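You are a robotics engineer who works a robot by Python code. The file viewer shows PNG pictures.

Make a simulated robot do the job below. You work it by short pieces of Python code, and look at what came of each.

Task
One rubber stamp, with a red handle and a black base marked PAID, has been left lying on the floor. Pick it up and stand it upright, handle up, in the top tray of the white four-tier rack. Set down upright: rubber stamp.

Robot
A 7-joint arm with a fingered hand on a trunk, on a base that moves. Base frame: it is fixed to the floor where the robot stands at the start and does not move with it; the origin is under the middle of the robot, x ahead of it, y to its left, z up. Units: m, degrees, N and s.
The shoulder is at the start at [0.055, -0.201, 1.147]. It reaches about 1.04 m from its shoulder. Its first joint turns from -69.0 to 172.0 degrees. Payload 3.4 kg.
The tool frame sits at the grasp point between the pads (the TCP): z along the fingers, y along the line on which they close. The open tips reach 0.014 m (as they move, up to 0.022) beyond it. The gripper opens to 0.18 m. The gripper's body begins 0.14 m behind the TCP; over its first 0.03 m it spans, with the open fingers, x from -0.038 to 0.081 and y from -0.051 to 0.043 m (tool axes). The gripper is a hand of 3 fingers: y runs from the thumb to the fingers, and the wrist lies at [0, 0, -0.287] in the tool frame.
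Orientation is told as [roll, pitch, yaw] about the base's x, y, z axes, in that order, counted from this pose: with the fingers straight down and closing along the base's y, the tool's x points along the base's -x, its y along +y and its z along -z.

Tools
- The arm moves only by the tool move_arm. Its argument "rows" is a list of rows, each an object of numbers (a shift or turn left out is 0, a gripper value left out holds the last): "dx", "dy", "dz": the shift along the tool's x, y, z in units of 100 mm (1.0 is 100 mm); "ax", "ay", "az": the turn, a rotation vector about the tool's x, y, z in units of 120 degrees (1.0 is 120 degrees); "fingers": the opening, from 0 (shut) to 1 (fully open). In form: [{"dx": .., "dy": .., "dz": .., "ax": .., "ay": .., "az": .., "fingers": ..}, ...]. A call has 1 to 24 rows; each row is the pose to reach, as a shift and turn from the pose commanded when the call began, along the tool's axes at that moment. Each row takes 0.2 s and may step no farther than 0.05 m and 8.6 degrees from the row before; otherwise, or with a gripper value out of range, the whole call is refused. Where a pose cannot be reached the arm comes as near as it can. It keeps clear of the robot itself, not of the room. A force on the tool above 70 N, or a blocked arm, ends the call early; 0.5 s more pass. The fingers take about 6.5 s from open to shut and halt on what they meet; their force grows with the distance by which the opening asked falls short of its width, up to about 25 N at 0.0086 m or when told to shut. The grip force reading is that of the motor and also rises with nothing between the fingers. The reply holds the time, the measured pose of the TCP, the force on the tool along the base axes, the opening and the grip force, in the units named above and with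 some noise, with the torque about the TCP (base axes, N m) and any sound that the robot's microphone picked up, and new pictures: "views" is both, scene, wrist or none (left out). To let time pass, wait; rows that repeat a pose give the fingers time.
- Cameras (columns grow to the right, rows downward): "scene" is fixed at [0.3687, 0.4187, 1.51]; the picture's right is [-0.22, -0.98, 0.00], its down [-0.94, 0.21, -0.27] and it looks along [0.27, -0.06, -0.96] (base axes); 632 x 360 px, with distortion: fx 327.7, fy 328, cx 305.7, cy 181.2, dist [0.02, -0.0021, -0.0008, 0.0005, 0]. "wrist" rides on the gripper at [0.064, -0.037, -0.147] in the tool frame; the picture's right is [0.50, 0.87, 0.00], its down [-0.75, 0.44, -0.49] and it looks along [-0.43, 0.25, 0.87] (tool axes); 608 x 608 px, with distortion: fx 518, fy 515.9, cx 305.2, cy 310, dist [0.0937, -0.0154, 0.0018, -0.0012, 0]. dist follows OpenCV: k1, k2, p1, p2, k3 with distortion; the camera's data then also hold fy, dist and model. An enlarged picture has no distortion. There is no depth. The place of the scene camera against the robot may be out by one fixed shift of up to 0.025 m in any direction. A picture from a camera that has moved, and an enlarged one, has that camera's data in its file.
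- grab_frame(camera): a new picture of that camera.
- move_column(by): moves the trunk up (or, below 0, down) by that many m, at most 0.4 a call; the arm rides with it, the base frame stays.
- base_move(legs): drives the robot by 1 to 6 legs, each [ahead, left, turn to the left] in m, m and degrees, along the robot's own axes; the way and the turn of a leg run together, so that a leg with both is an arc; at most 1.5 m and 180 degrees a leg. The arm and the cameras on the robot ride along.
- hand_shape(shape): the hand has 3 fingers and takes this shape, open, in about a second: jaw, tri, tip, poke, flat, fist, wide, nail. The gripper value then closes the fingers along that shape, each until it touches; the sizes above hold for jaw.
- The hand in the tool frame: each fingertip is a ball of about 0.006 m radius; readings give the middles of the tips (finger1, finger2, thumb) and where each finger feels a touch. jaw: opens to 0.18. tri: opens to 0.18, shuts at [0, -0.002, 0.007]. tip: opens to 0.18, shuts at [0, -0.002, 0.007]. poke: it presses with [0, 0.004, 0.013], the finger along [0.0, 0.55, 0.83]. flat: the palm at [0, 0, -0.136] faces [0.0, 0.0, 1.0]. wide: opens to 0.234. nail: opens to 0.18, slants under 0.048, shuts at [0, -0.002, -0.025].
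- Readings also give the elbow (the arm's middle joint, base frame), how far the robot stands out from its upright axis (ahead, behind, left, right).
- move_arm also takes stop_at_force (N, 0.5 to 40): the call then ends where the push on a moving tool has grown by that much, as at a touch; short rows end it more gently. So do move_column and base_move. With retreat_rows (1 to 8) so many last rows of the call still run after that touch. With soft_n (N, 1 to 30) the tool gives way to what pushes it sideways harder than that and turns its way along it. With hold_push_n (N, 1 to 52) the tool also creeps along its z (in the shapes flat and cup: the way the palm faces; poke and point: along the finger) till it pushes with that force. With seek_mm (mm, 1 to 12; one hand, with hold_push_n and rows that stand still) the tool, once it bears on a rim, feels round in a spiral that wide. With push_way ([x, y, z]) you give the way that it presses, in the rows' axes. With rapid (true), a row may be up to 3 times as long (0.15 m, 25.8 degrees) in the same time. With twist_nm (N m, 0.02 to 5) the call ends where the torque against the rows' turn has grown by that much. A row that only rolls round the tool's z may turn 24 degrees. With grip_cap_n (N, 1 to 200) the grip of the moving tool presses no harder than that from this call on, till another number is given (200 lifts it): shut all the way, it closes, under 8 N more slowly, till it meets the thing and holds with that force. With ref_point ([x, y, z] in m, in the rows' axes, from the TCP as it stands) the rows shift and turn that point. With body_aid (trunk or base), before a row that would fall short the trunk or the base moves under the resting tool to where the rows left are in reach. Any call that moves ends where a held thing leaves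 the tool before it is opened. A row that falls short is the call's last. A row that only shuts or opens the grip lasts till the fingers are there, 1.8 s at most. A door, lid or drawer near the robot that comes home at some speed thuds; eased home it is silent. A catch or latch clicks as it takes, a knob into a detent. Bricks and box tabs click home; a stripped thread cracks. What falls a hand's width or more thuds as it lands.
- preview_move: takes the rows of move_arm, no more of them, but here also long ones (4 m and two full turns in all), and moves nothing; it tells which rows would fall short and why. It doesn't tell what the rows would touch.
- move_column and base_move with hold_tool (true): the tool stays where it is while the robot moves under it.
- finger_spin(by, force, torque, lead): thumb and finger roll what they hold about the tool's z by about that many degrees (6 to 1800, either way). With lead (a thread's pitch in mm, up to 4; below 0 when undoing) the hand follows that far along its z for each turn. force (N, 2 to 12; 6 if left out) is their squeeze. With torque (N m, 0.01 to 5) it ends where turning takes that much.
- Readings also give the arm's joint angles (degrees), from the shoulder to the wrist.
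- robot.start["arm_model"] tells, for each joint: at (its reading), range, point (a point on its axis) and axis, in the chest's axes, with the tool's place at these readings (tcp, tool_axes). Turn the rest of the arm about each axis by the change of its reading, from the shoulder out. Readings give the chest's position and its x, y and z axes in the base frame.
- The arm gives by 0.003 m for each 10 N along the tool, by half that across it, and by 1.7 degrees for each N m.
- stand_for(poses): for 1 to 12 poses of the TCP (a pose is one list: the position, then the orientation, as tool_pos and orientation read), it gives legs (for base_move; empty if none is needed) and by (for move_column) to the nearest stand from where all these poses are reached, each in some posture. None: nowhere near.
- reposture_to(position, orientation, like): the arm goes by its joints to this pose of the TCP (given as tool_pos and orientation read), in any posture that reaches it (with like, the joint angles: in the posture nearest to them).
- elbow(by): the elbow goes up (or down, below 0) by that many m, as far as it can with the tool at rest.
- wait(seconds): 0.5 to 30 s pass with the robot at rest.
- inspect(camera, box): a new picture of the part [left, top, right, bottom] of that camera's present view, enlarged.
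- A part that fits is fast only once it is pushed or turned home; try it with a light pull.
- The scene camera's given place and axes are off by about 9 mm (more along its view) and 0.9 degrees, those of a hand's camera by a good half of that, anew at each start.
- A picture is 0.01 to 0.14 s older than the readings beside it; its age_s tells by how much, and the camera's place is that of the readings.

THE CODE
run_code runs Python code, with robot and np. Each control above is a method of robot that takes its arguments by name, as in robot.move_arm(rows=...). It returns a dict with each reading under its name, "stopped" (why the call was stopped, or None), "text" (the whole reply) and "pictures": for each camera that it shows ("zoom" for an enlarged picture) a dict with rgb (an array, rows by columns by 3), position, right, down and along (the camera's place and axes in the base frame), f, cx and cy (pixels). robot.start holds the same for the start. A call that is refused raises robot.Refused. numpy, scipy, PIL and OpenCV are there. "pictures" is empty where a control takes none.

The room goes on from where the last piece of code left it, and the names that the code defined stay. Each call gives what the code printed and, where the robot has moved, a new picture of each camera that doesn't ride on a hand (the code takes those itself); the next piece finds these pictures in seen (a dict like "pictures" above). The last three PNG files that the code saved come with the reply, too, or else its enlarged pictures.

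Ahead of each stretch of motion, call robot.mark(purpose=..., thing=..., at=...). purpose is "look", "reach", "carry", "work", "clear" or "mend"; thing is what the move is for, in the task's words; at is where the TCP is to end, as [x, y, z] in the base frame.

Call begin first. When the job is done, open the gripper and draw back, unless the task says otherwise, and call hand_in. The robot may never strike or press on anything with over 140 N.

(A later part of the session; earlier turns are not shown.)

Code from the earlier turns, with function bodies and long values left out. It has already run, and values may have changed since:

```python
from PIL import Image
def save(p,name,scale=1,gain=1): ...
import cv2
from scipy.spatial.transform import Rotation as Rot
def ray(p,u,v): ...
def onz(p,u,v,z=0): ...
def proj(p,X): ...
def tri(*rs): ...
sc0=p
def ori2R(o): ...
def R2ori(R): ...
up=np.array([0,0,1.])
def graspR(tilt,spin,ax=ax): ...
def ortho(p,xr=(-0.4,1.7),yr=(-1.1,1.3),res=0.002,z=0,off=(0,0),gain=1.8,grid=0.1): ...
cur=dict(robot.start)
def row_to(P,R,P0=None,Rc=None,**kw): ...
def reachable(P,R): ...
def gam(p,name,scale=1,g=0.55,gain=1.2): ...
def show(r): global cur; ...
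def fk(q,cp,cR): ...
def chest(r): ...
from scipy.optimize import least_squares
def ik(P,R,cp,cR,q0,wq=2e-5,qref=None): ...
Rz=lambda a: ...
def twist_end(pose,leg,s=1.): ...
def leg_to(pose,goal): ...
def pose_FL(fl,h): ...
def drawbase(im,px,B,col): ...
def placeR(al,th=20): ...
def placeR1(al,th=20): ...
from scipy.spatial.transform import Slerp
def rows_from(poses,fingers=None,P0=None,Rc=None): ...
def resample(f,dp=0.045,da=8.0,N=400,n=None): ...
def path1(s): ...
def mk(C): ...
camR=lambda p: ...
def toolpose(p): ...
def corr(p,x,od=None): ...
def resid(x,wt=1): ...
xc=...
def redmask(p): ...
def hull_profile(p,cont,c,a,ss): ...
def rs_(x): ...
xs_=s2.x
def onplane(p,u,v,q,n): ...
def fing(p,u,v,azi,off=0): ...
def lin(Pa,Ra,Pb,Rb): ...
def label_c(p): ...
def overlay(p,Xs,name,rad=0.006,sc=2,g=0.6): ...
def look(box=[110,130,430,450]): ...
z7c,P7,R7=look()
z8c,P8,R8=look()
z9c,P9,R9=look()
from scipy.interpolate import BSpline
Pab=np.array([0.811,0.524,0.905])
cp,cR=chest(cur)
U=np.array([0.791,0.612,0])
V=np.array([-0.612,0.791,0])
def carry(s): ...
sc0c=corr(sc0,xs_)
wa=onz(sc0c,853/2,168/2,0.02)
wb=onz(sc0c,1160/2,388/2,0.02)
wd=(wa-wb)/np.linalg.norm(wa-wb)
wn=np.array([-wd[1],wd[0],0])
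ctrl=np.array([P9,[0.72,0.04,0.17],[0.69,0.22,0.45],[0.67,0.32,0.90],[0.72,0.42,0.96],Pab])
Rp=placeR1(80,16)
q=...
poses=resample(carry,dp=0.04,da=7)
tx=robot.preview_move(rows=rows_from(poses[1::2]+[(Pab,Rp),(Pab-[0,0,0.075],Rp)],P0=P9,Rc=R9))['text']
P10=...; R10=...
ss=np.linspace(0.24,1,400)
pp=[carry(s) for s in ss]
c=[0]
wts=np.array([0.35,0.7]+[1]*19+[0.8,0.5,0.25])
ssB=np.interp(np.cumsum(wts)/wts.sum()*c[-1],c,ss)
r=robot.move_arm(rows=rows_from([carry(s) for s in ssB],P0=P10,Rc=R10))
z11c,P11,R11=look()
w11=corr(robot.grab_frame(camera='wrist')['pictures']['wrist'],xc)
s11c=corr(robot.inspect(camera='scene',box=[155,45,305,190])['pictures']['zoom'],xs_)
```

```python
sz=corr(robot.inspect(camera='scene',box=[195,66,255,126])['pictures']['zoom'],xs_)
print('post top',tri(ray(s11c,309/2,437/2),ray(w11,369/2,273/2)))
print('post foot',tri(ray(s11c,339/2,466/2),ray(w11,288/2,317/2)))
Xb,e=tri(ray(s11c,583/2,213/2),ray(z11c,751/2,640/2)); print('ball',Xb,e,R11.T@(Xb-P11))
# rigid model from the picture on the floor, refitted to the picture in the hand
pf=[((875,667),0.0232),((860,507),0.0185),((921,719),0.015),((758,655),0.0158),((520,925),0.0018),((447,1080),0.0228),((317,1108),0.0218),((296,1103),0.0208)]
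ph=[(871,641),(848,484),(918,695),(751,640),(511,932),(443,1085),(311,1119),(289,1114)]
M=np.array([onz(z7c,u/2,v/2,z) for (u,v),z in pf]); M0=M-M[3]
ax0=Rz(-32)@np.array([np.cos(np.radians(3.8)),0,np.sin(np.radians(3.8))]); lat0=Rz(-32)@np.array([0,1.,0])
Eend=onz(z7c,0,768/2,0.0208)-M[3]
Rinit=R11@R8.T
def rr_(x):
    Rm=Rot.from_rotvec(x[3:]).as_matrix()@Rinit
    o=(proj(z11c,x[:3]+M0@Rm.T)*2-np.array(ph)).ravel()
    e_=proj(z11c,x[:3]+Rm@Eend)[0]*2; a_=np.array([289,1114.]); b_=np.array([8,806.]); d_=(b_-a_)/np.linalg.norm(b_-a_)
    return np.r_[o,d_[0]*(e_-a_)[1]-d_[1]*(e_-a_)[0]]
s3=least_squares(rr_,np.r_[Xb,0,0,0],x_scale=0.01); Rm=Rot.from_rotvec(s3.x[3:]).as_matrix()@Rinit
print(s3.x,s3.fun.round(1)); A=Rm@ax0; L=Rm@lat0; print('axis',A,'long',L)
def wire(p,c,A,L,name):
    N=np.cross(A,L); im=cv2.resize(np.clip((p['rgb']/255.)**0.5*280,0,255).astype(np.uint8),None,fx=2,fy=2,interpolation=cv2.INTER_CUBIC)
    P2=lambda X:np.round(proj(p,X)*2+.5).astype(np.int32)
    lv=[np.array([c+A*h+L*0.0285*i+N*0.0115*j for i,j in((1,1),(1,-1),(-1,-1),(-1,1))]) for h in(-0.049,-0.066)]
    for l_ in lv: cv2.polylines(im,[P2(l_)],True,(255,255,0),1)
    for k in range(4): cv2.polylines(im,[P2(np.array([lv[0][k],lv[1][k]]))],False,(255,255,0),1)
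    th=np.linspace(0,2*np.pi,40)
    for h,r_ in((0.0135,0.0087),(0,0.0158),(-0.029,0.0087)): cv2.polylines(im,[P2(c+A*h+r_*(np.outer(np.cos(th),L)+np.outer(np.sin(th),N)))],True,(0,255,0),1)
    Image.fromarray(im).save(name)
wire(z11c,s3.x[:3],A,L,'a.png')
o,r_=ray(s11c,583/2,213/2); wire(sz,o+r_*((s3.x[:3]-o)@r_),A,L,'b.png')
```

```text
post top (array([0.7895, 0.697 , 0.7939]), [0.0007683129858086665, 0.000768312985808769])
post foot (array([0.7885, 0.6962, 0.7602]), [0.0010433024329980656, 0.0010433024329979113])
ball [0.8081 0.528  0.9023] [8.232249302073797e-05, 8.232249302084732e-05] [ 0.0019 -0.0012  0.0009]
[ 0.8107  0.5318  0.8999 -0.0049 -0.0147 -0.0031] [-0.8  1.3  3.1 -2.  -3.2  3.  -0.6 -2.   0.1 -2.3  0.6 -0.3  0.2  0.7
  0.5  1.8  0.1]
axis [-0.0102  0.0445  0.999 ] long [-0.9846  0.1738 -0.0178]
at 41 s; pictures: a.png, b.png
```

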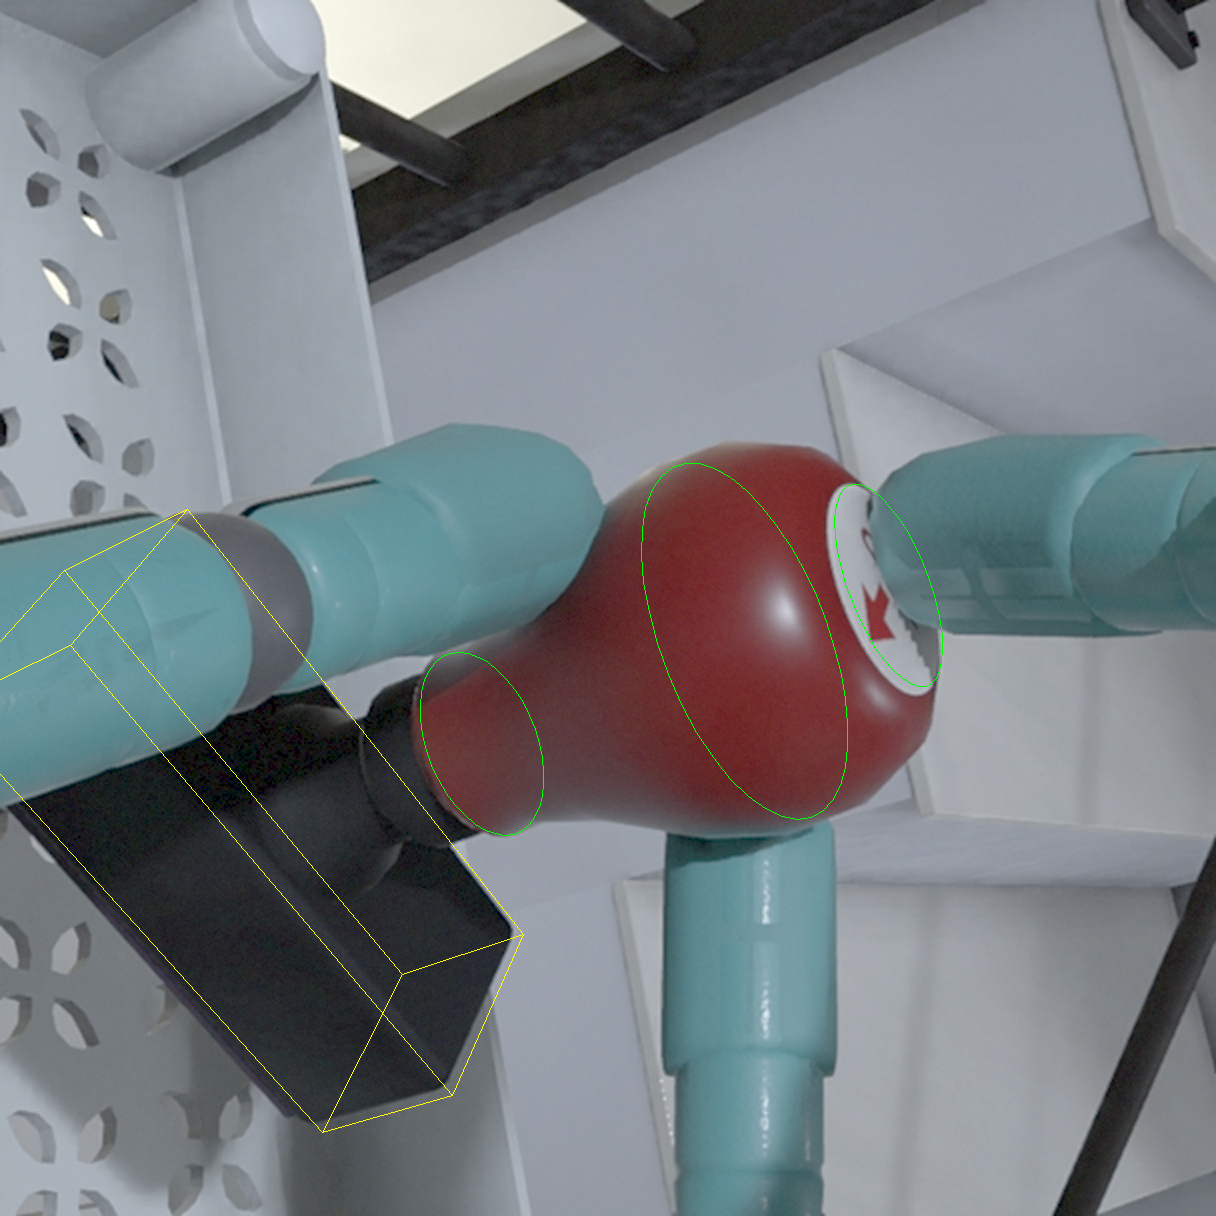

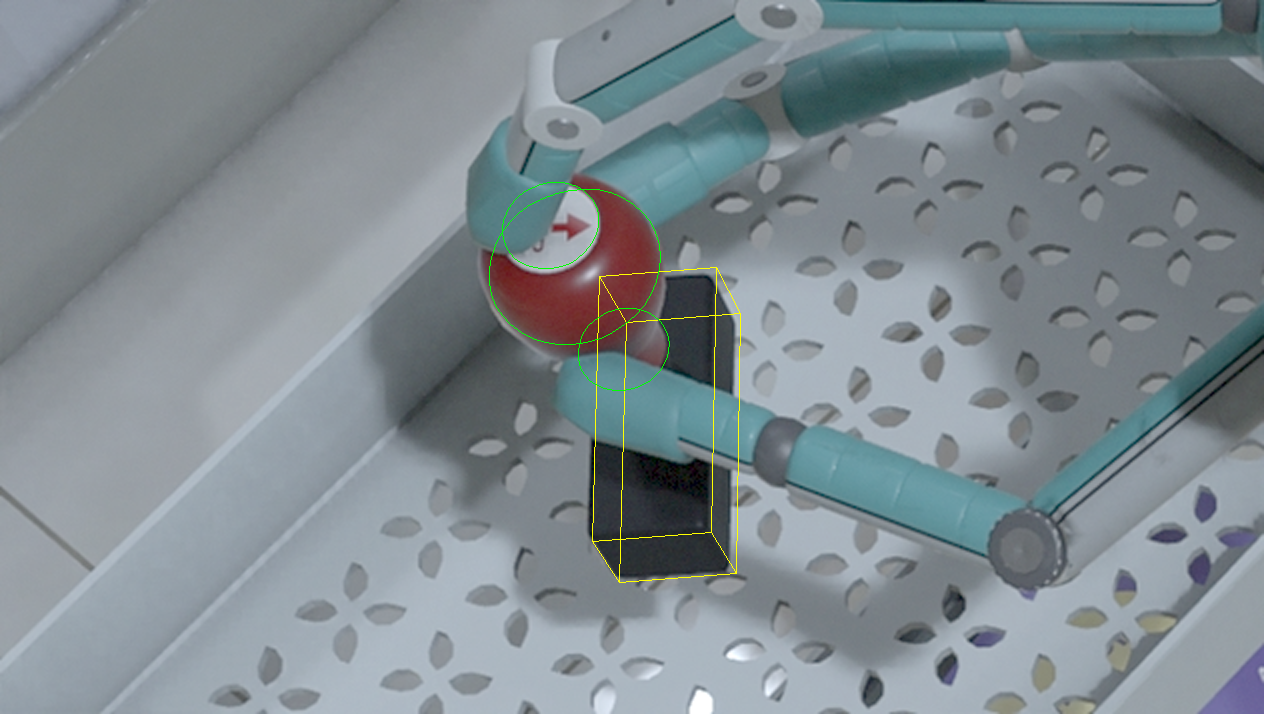

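```python
A2=np.array([-0.009,0.035,1.]);A2/=np.linalg.norm(A2)
Rp2=Rot.from_rotvec(np.cross(A2,up)).as_matrix()@R11
Pd=np.array([0.810,0.524,0.843])
f=lin(P11,R11,Pd,Rp2)
robot.mark(purpose='carry',thing='rubber stamp',at=[0.810,0.524,0.829])
ps_=[f(s) for s in (0.12,0.3,0.5,0.7,0.88,1)]+[(Pd-[0,0,0.002*k],Rp2) for k in range(1,12)]
r=robot.move_arm(rows=rows_from(ps_,P0=P11,Rc=R11),stop_at_force=2.5); show(r)
z12c,P12,R12=look(); print(P12,R2ori(R12),R2ori(Rp2)); overlay(z12c,[],'a.png',g=0.6)
sz=corr(robot.inspect(camera='scene',box=[200,78,260,138])['pictures']['zoom'],xs_); gam(sz,'b.png',scale=2)
```

```text
clock: 46.4
tool_pos: [0.809, 0.5258, 0.8238]
orientation: [62.9, 57.7, -33.2]
wrist_force: [0.6, 0.0, 2.6]
moment: [0.02, -0.01, -0.03]
grip_width: 0.0357
grasp_force: 15.3
shape: jaw
fingertips: [[0.0156, 0.0092, 0.0049], [-0.0161, 0.0086, 0.0051], [-0.0002, -0.0209, 0.0051]]
touch: [[0.0126, 0.0072, 0.0063], [-0.0134, 0.0062, 0.0059], [-0.0017, -0.0164, 0.0063]]
joint angles: [135.8, 25.7, -98.4, 83.6, -147.6, 38.4, -45.4]
elbow: [0.9088, -0.0719, 0.9644]
joints allow a turn about the tool's z of: [290.0, -190.0]
trunk travel left (down, up): [-0.006, 0.537]
robot x, y, heading: [0.3512, -0.3627, 59.7]
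stands out: [1.02, 0.278, 0.266, 0.419]
chest position: [0.4366, -0.2176, 0.8989]
chest axes: [[0.4166, 0.7232, -0.5508], [-0.8655, 0.501, 0.0031], [0.2782, 0.4754, 0.8346]]
stopped in row 17: the force on the tool changed by as much as was asked; the commanded pose now lies on the row's line, as far along as the tool got
[0.8102 0.5257 0.8249] [ 62.8871  57.7126 -33.1741] [ 62.7397  57.7501 -33.2176]
at 46 s; pictures: scene, a.png, b.png
```

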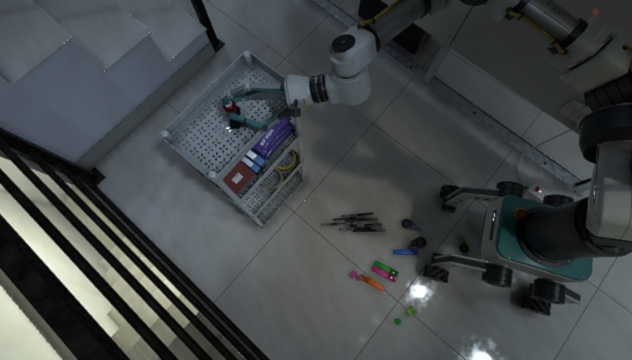

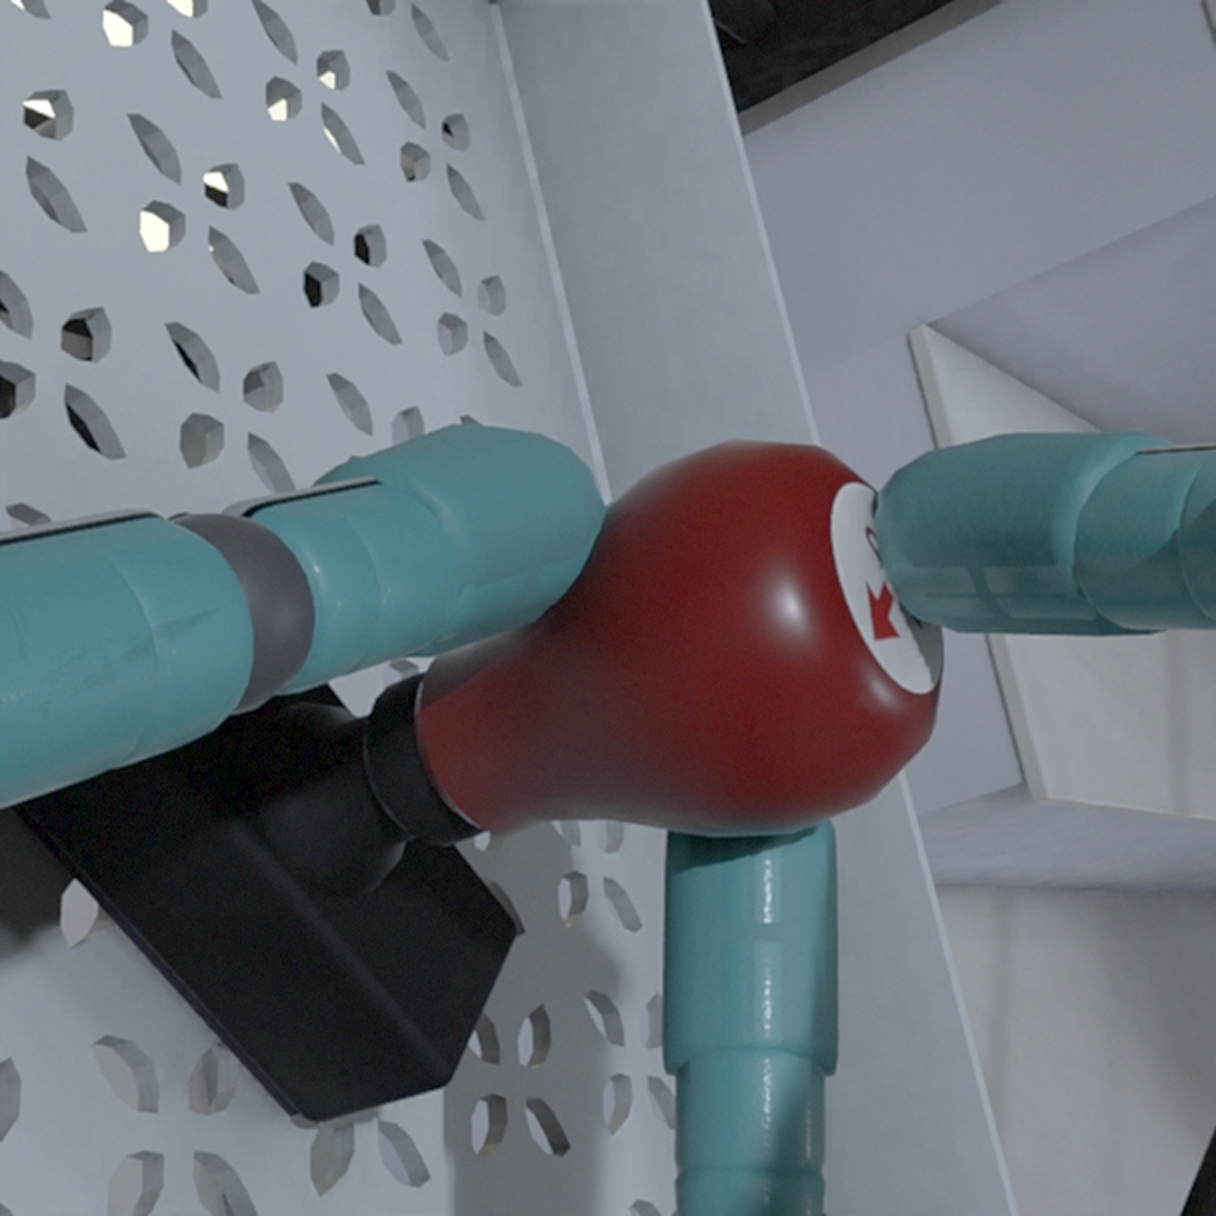

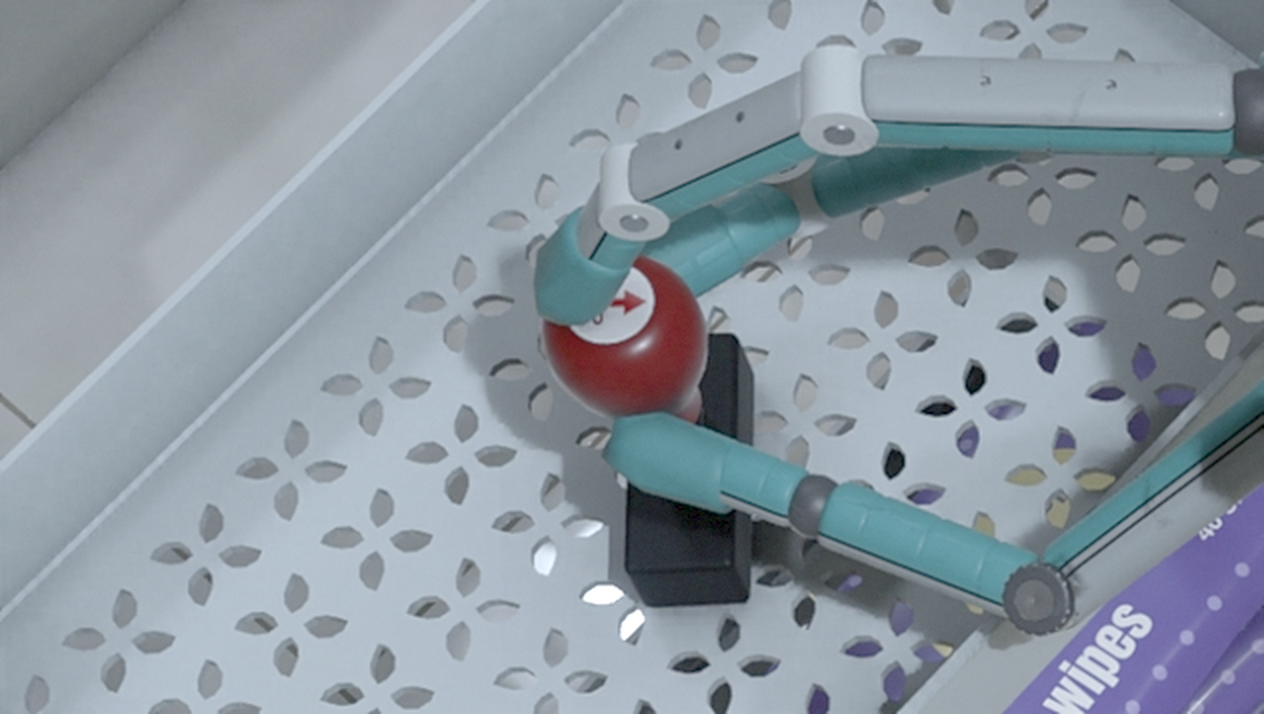

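```python
Pout=P12-0.13*R12[:,2]+[0,0,0.08]
robot.mark(purpose='clear',thing='rubber stamp',at=[float(v) for v in Pout])
r=robot.move_arm(rows=[dict(fingers=v) for v in (0.18,0.21,0.25,0.31)]); show(r)
z13c,P13,R13=look(); print(P13,R2ori(R13)); overlay(z13c,[P13],'a.png',g=0.6)
sz=corr(robot.inspect(camera='scene',box=[200,78,260,138])['pictures']['zoom'],xs_); gam(sz,'b.png',scale=2)
```

```text
clock: 48.2
tool_pos: [0.8093, 0.5259, 0.8234]
orientation: [62.7, 57.6, -33.3]
wrist_force: [-0.1, -0.8, 0.3]
mean force: [0.24, 0.08, 0.75]
moment: [-0.02, -0.01, 0.01]
grip_width: 0.0559
grasp_force: 0.1
shape: jaw
fingertips: [[0.0283, 0.0173, 0.0071], [-0.0292, 0.0171, 0.007], [-0.0001, -0.0333, 0.007]]
joint angles: [135.9, 25.8, -98.4, 83.7, -147.5, 38.4, -45.4]
elbow: [0.9088, -0.0719, 0.9644]
joints allow a turn about the tool's z of: [290.0, -190.0]
trunk travel left (down, up): [-0.006, 0.537]
robot x, y, heading: [0.3513, -0.3627, 59.7]
stands out: [1.025, 0.278, 0.266, 0.419]
chest position: [0.4368, -0.2173, 0.8988]
chest axes: [[0.4166, 0.723, -0.5512], [-0.8654, 0.501, 0.003], [0.2783, 0.4757, 0.8344]]
[0.8105 0.5257 0.8245] [ 62.7698  57.7015 -33.285 ]
at 48 s; pictures: scene, a.png, b.png
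```

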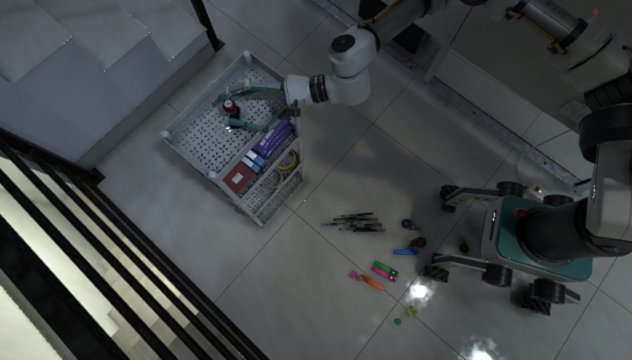

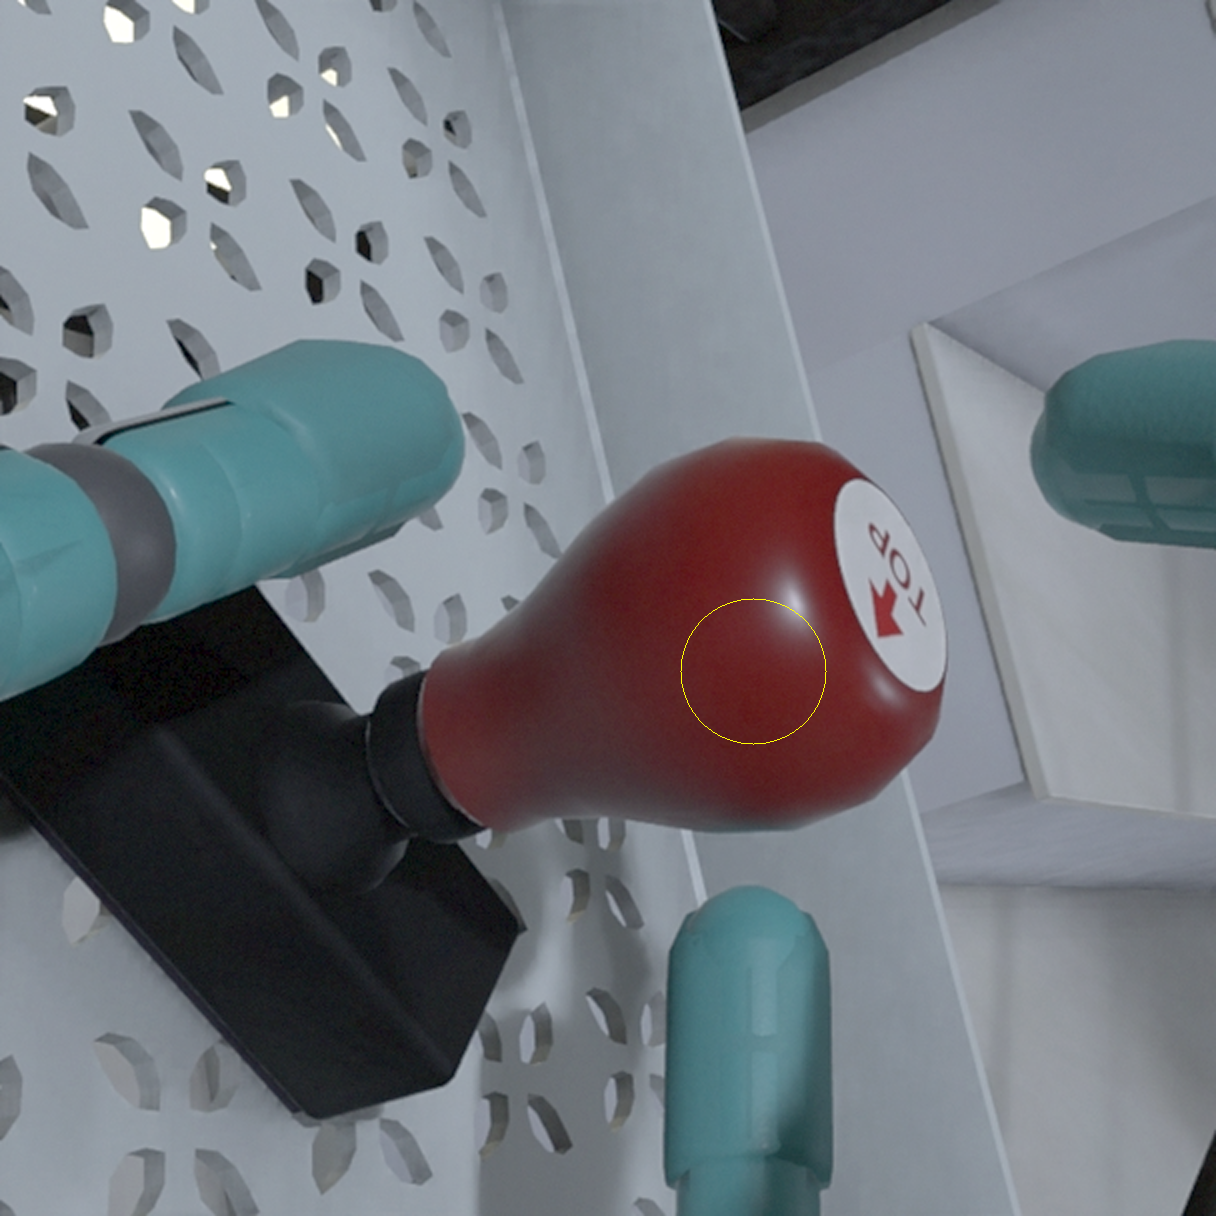

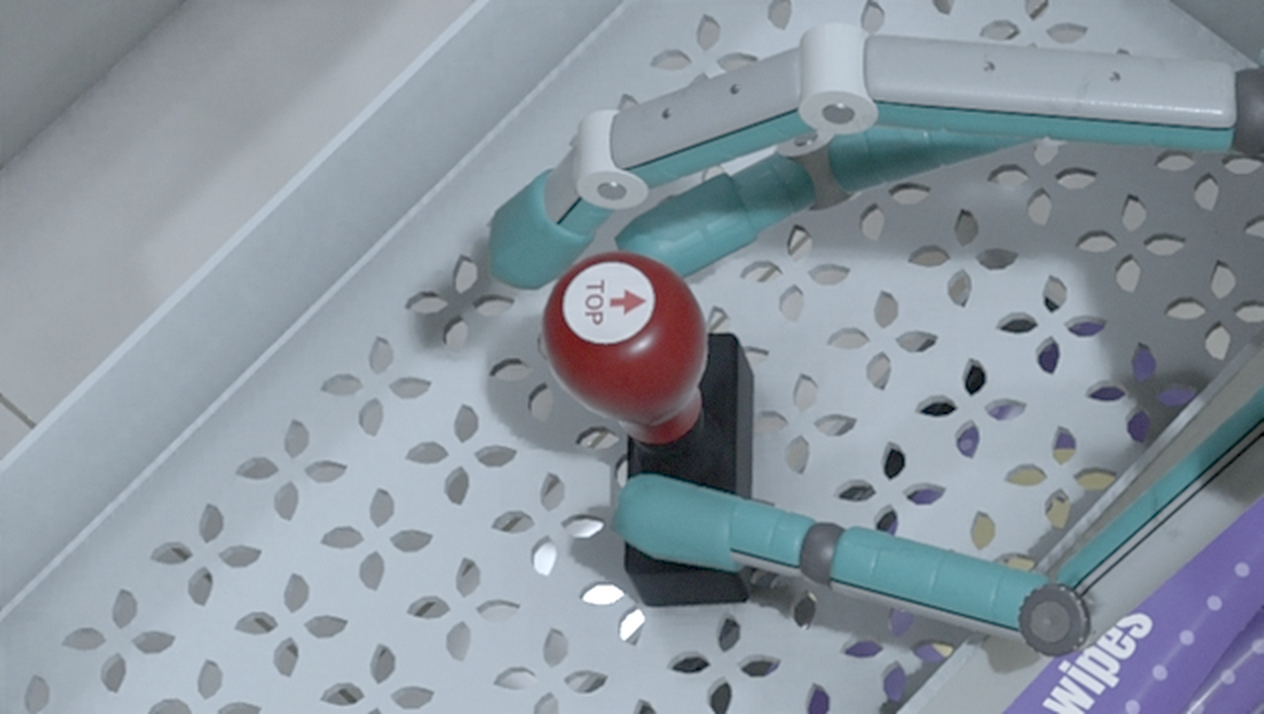

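```python
way=[(0.005,0.0005),(0.014,0.002),(0.026,0.006),(0.042,0.017),(0.064,0.035),(0.09,0.056),(0.115,0.072),(0.13,0.08)]
rows=rows_from([(P13-b_*R13[:,2]+[0,0,h],R13) for b_,h in way],fingers=[0.31]*4+[0.35,0.38,0.41,0.44],P0=P13,Rc=R13)
tx=robot.preview_move(rows=rows)['text']; print(tx)
if 'every row' in tx:
    r=robot.move_arm(rows=rows); show(r)
    sf=corr(robot.inspect(camera='scene',box=[155,45,305,190])['pictures']['zoom'],xs_); gam(sf,'b.png',scale=2,g=0.7)
    wf=corr(robot.grab_frame(camera='wrist')['pictures']['wrist'],xc); gam(wf,'w.png',scale=1.5,g=0.7)
    scf=robot.grab_frame(camera='scene')['pictures']['scene']
    gam(dict(rgb=np.vstack([sc0['rgb'][160:340,300:600],scf['rgb'][160:340,300:600]])),'c.png',scale=3,g=0.7)
```

```text
every row is in reach
fingertips at the last pose, as now bent (base frame): [[0.793, 0.417, 0.966], [0.819, 0.4, 0.917], [0.761, 0.41, 0.918]]
clock: 50.9
tool_pos: [0.7892, 0.4016, 0.9373]
orientation: [62.7, 57.6, -33.4]
wrist_force: [0.2, -0.6, -0.4]
moment: [0.01, 0.0, 0.0]
grip_width: 0.0789
grasp_force: 0.1
shape: jaw
fingertips: [[0.0395, 0.0224, 0.0071], [-0.0399, 0.0234, 0.0079], [0.0002, -0.0458, 0.0067]]
joint angles: [149.6, 38.9, -95.9, 105.4, -134.2, 49.7, -49.0]
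elbow: [0.9449, -0.1673, 1.025]
joints allow a turn about the tool's z of: [290.0, -140.0]
trunk travel left (down, up): [-0.006, 0.537]
robot x, y, heading: [0.3512, -0.3628, 59.7]
stands out: [0.91, 0.279, 0.266, 0.493]
chest position: [0.4368, -0.2181, 0.8991]
chest axes: [[0.4166, 0.7235, -0.5504], [-0.8654, 0.5011, 0.0037], [0.2784, 0.4748, 0.8349]]
at 51 s; pictures: scene, b.png, w.png, c.png
```

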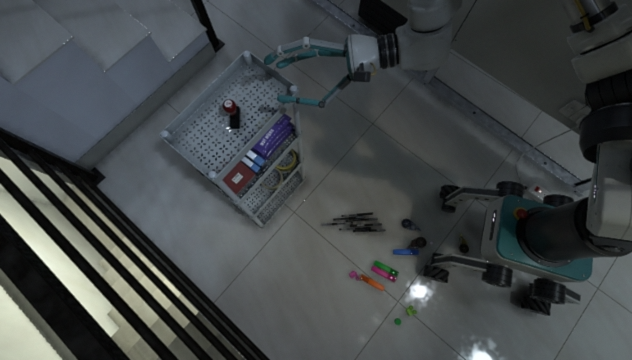

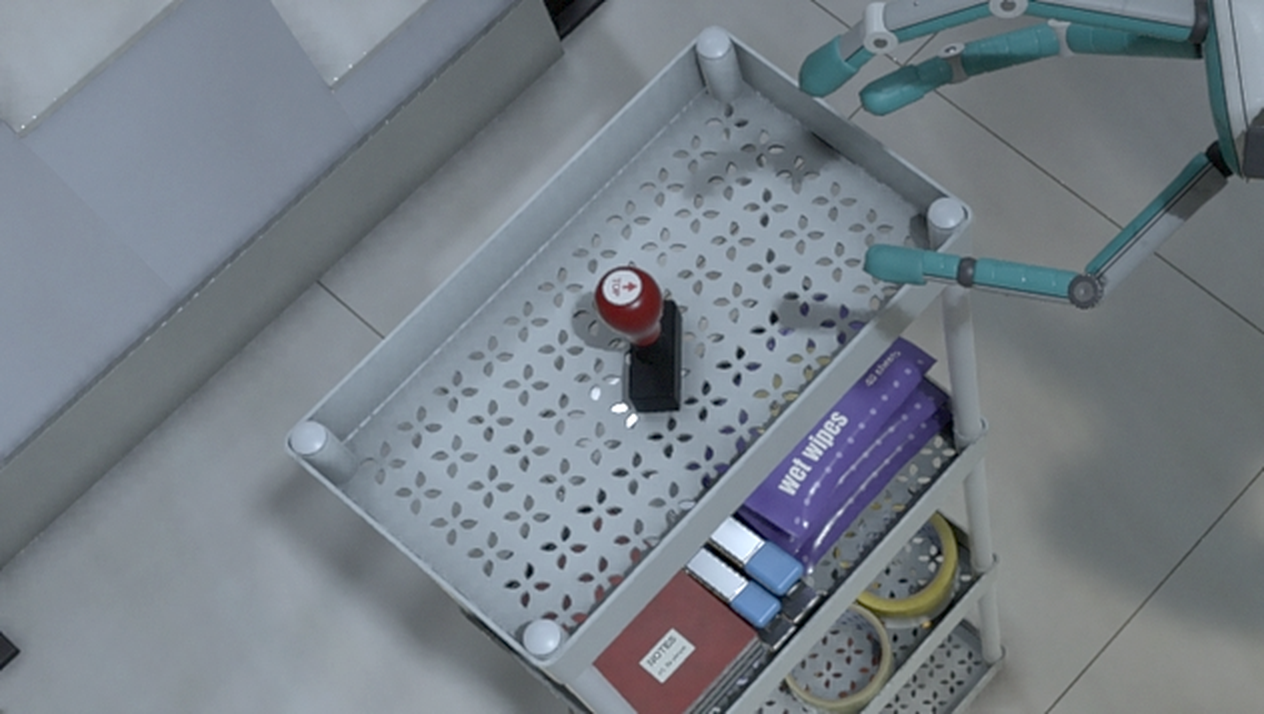

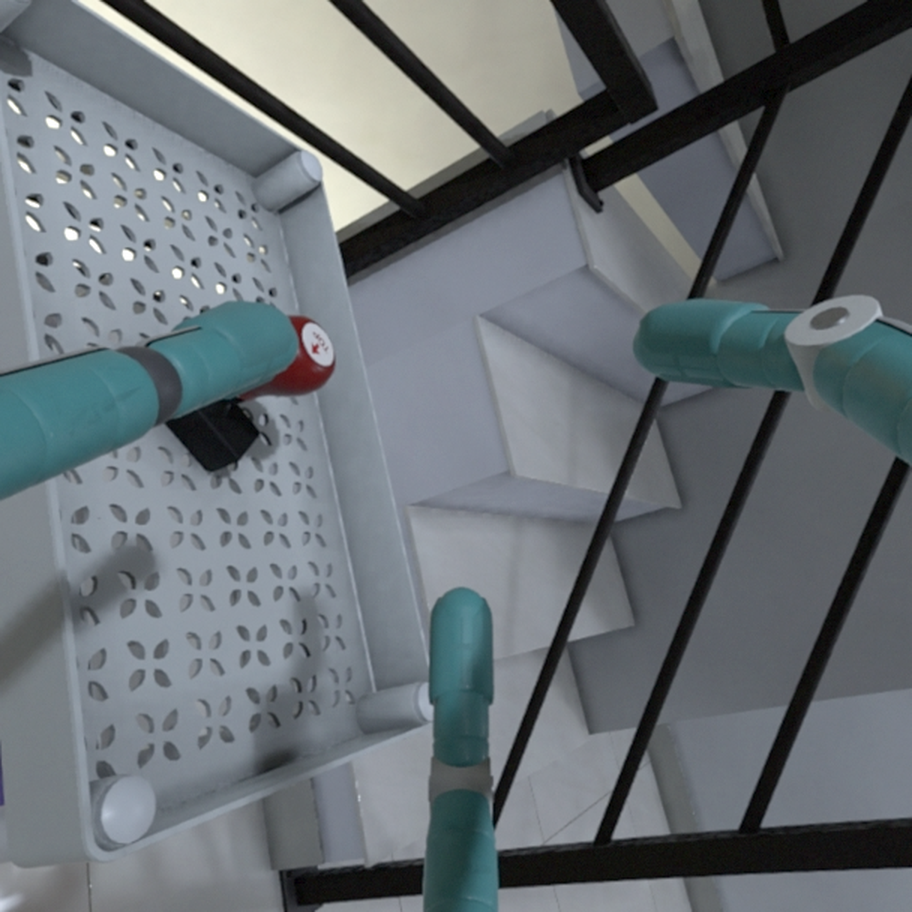

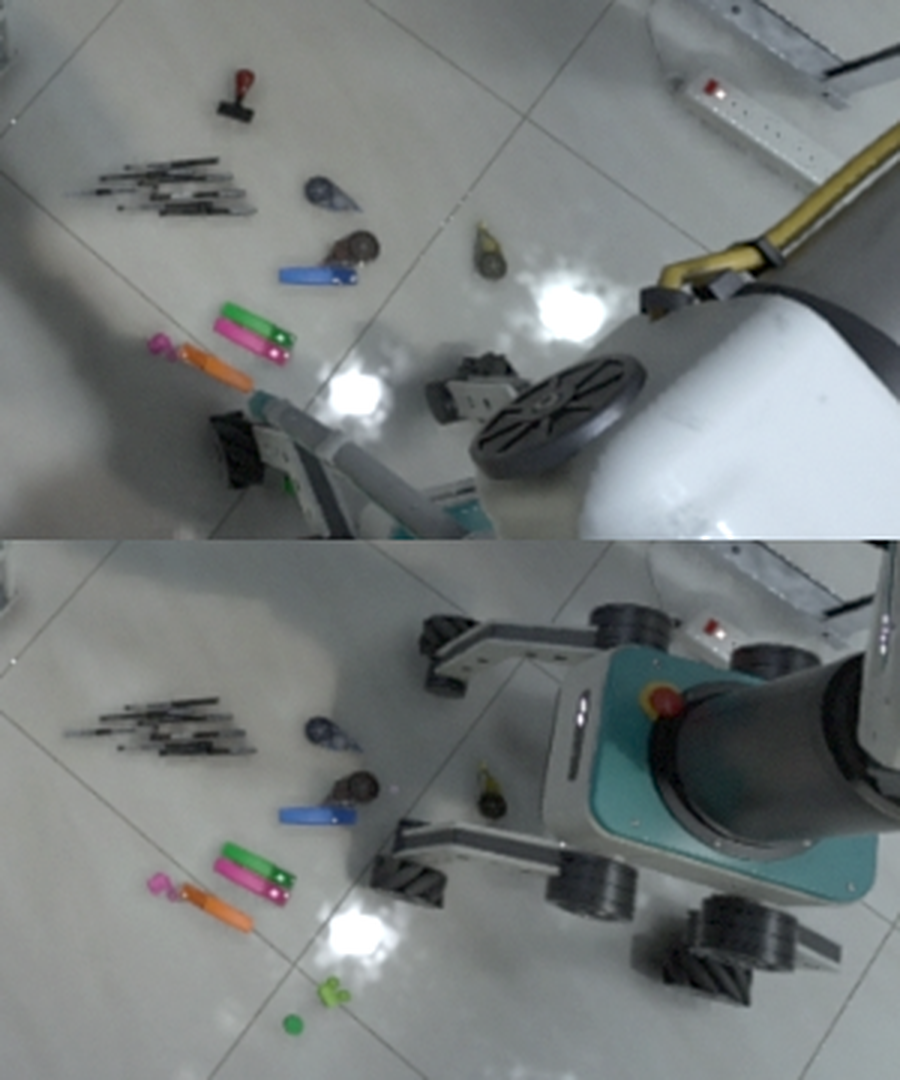

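Request:
hand_in()

```text
Handed in.
```

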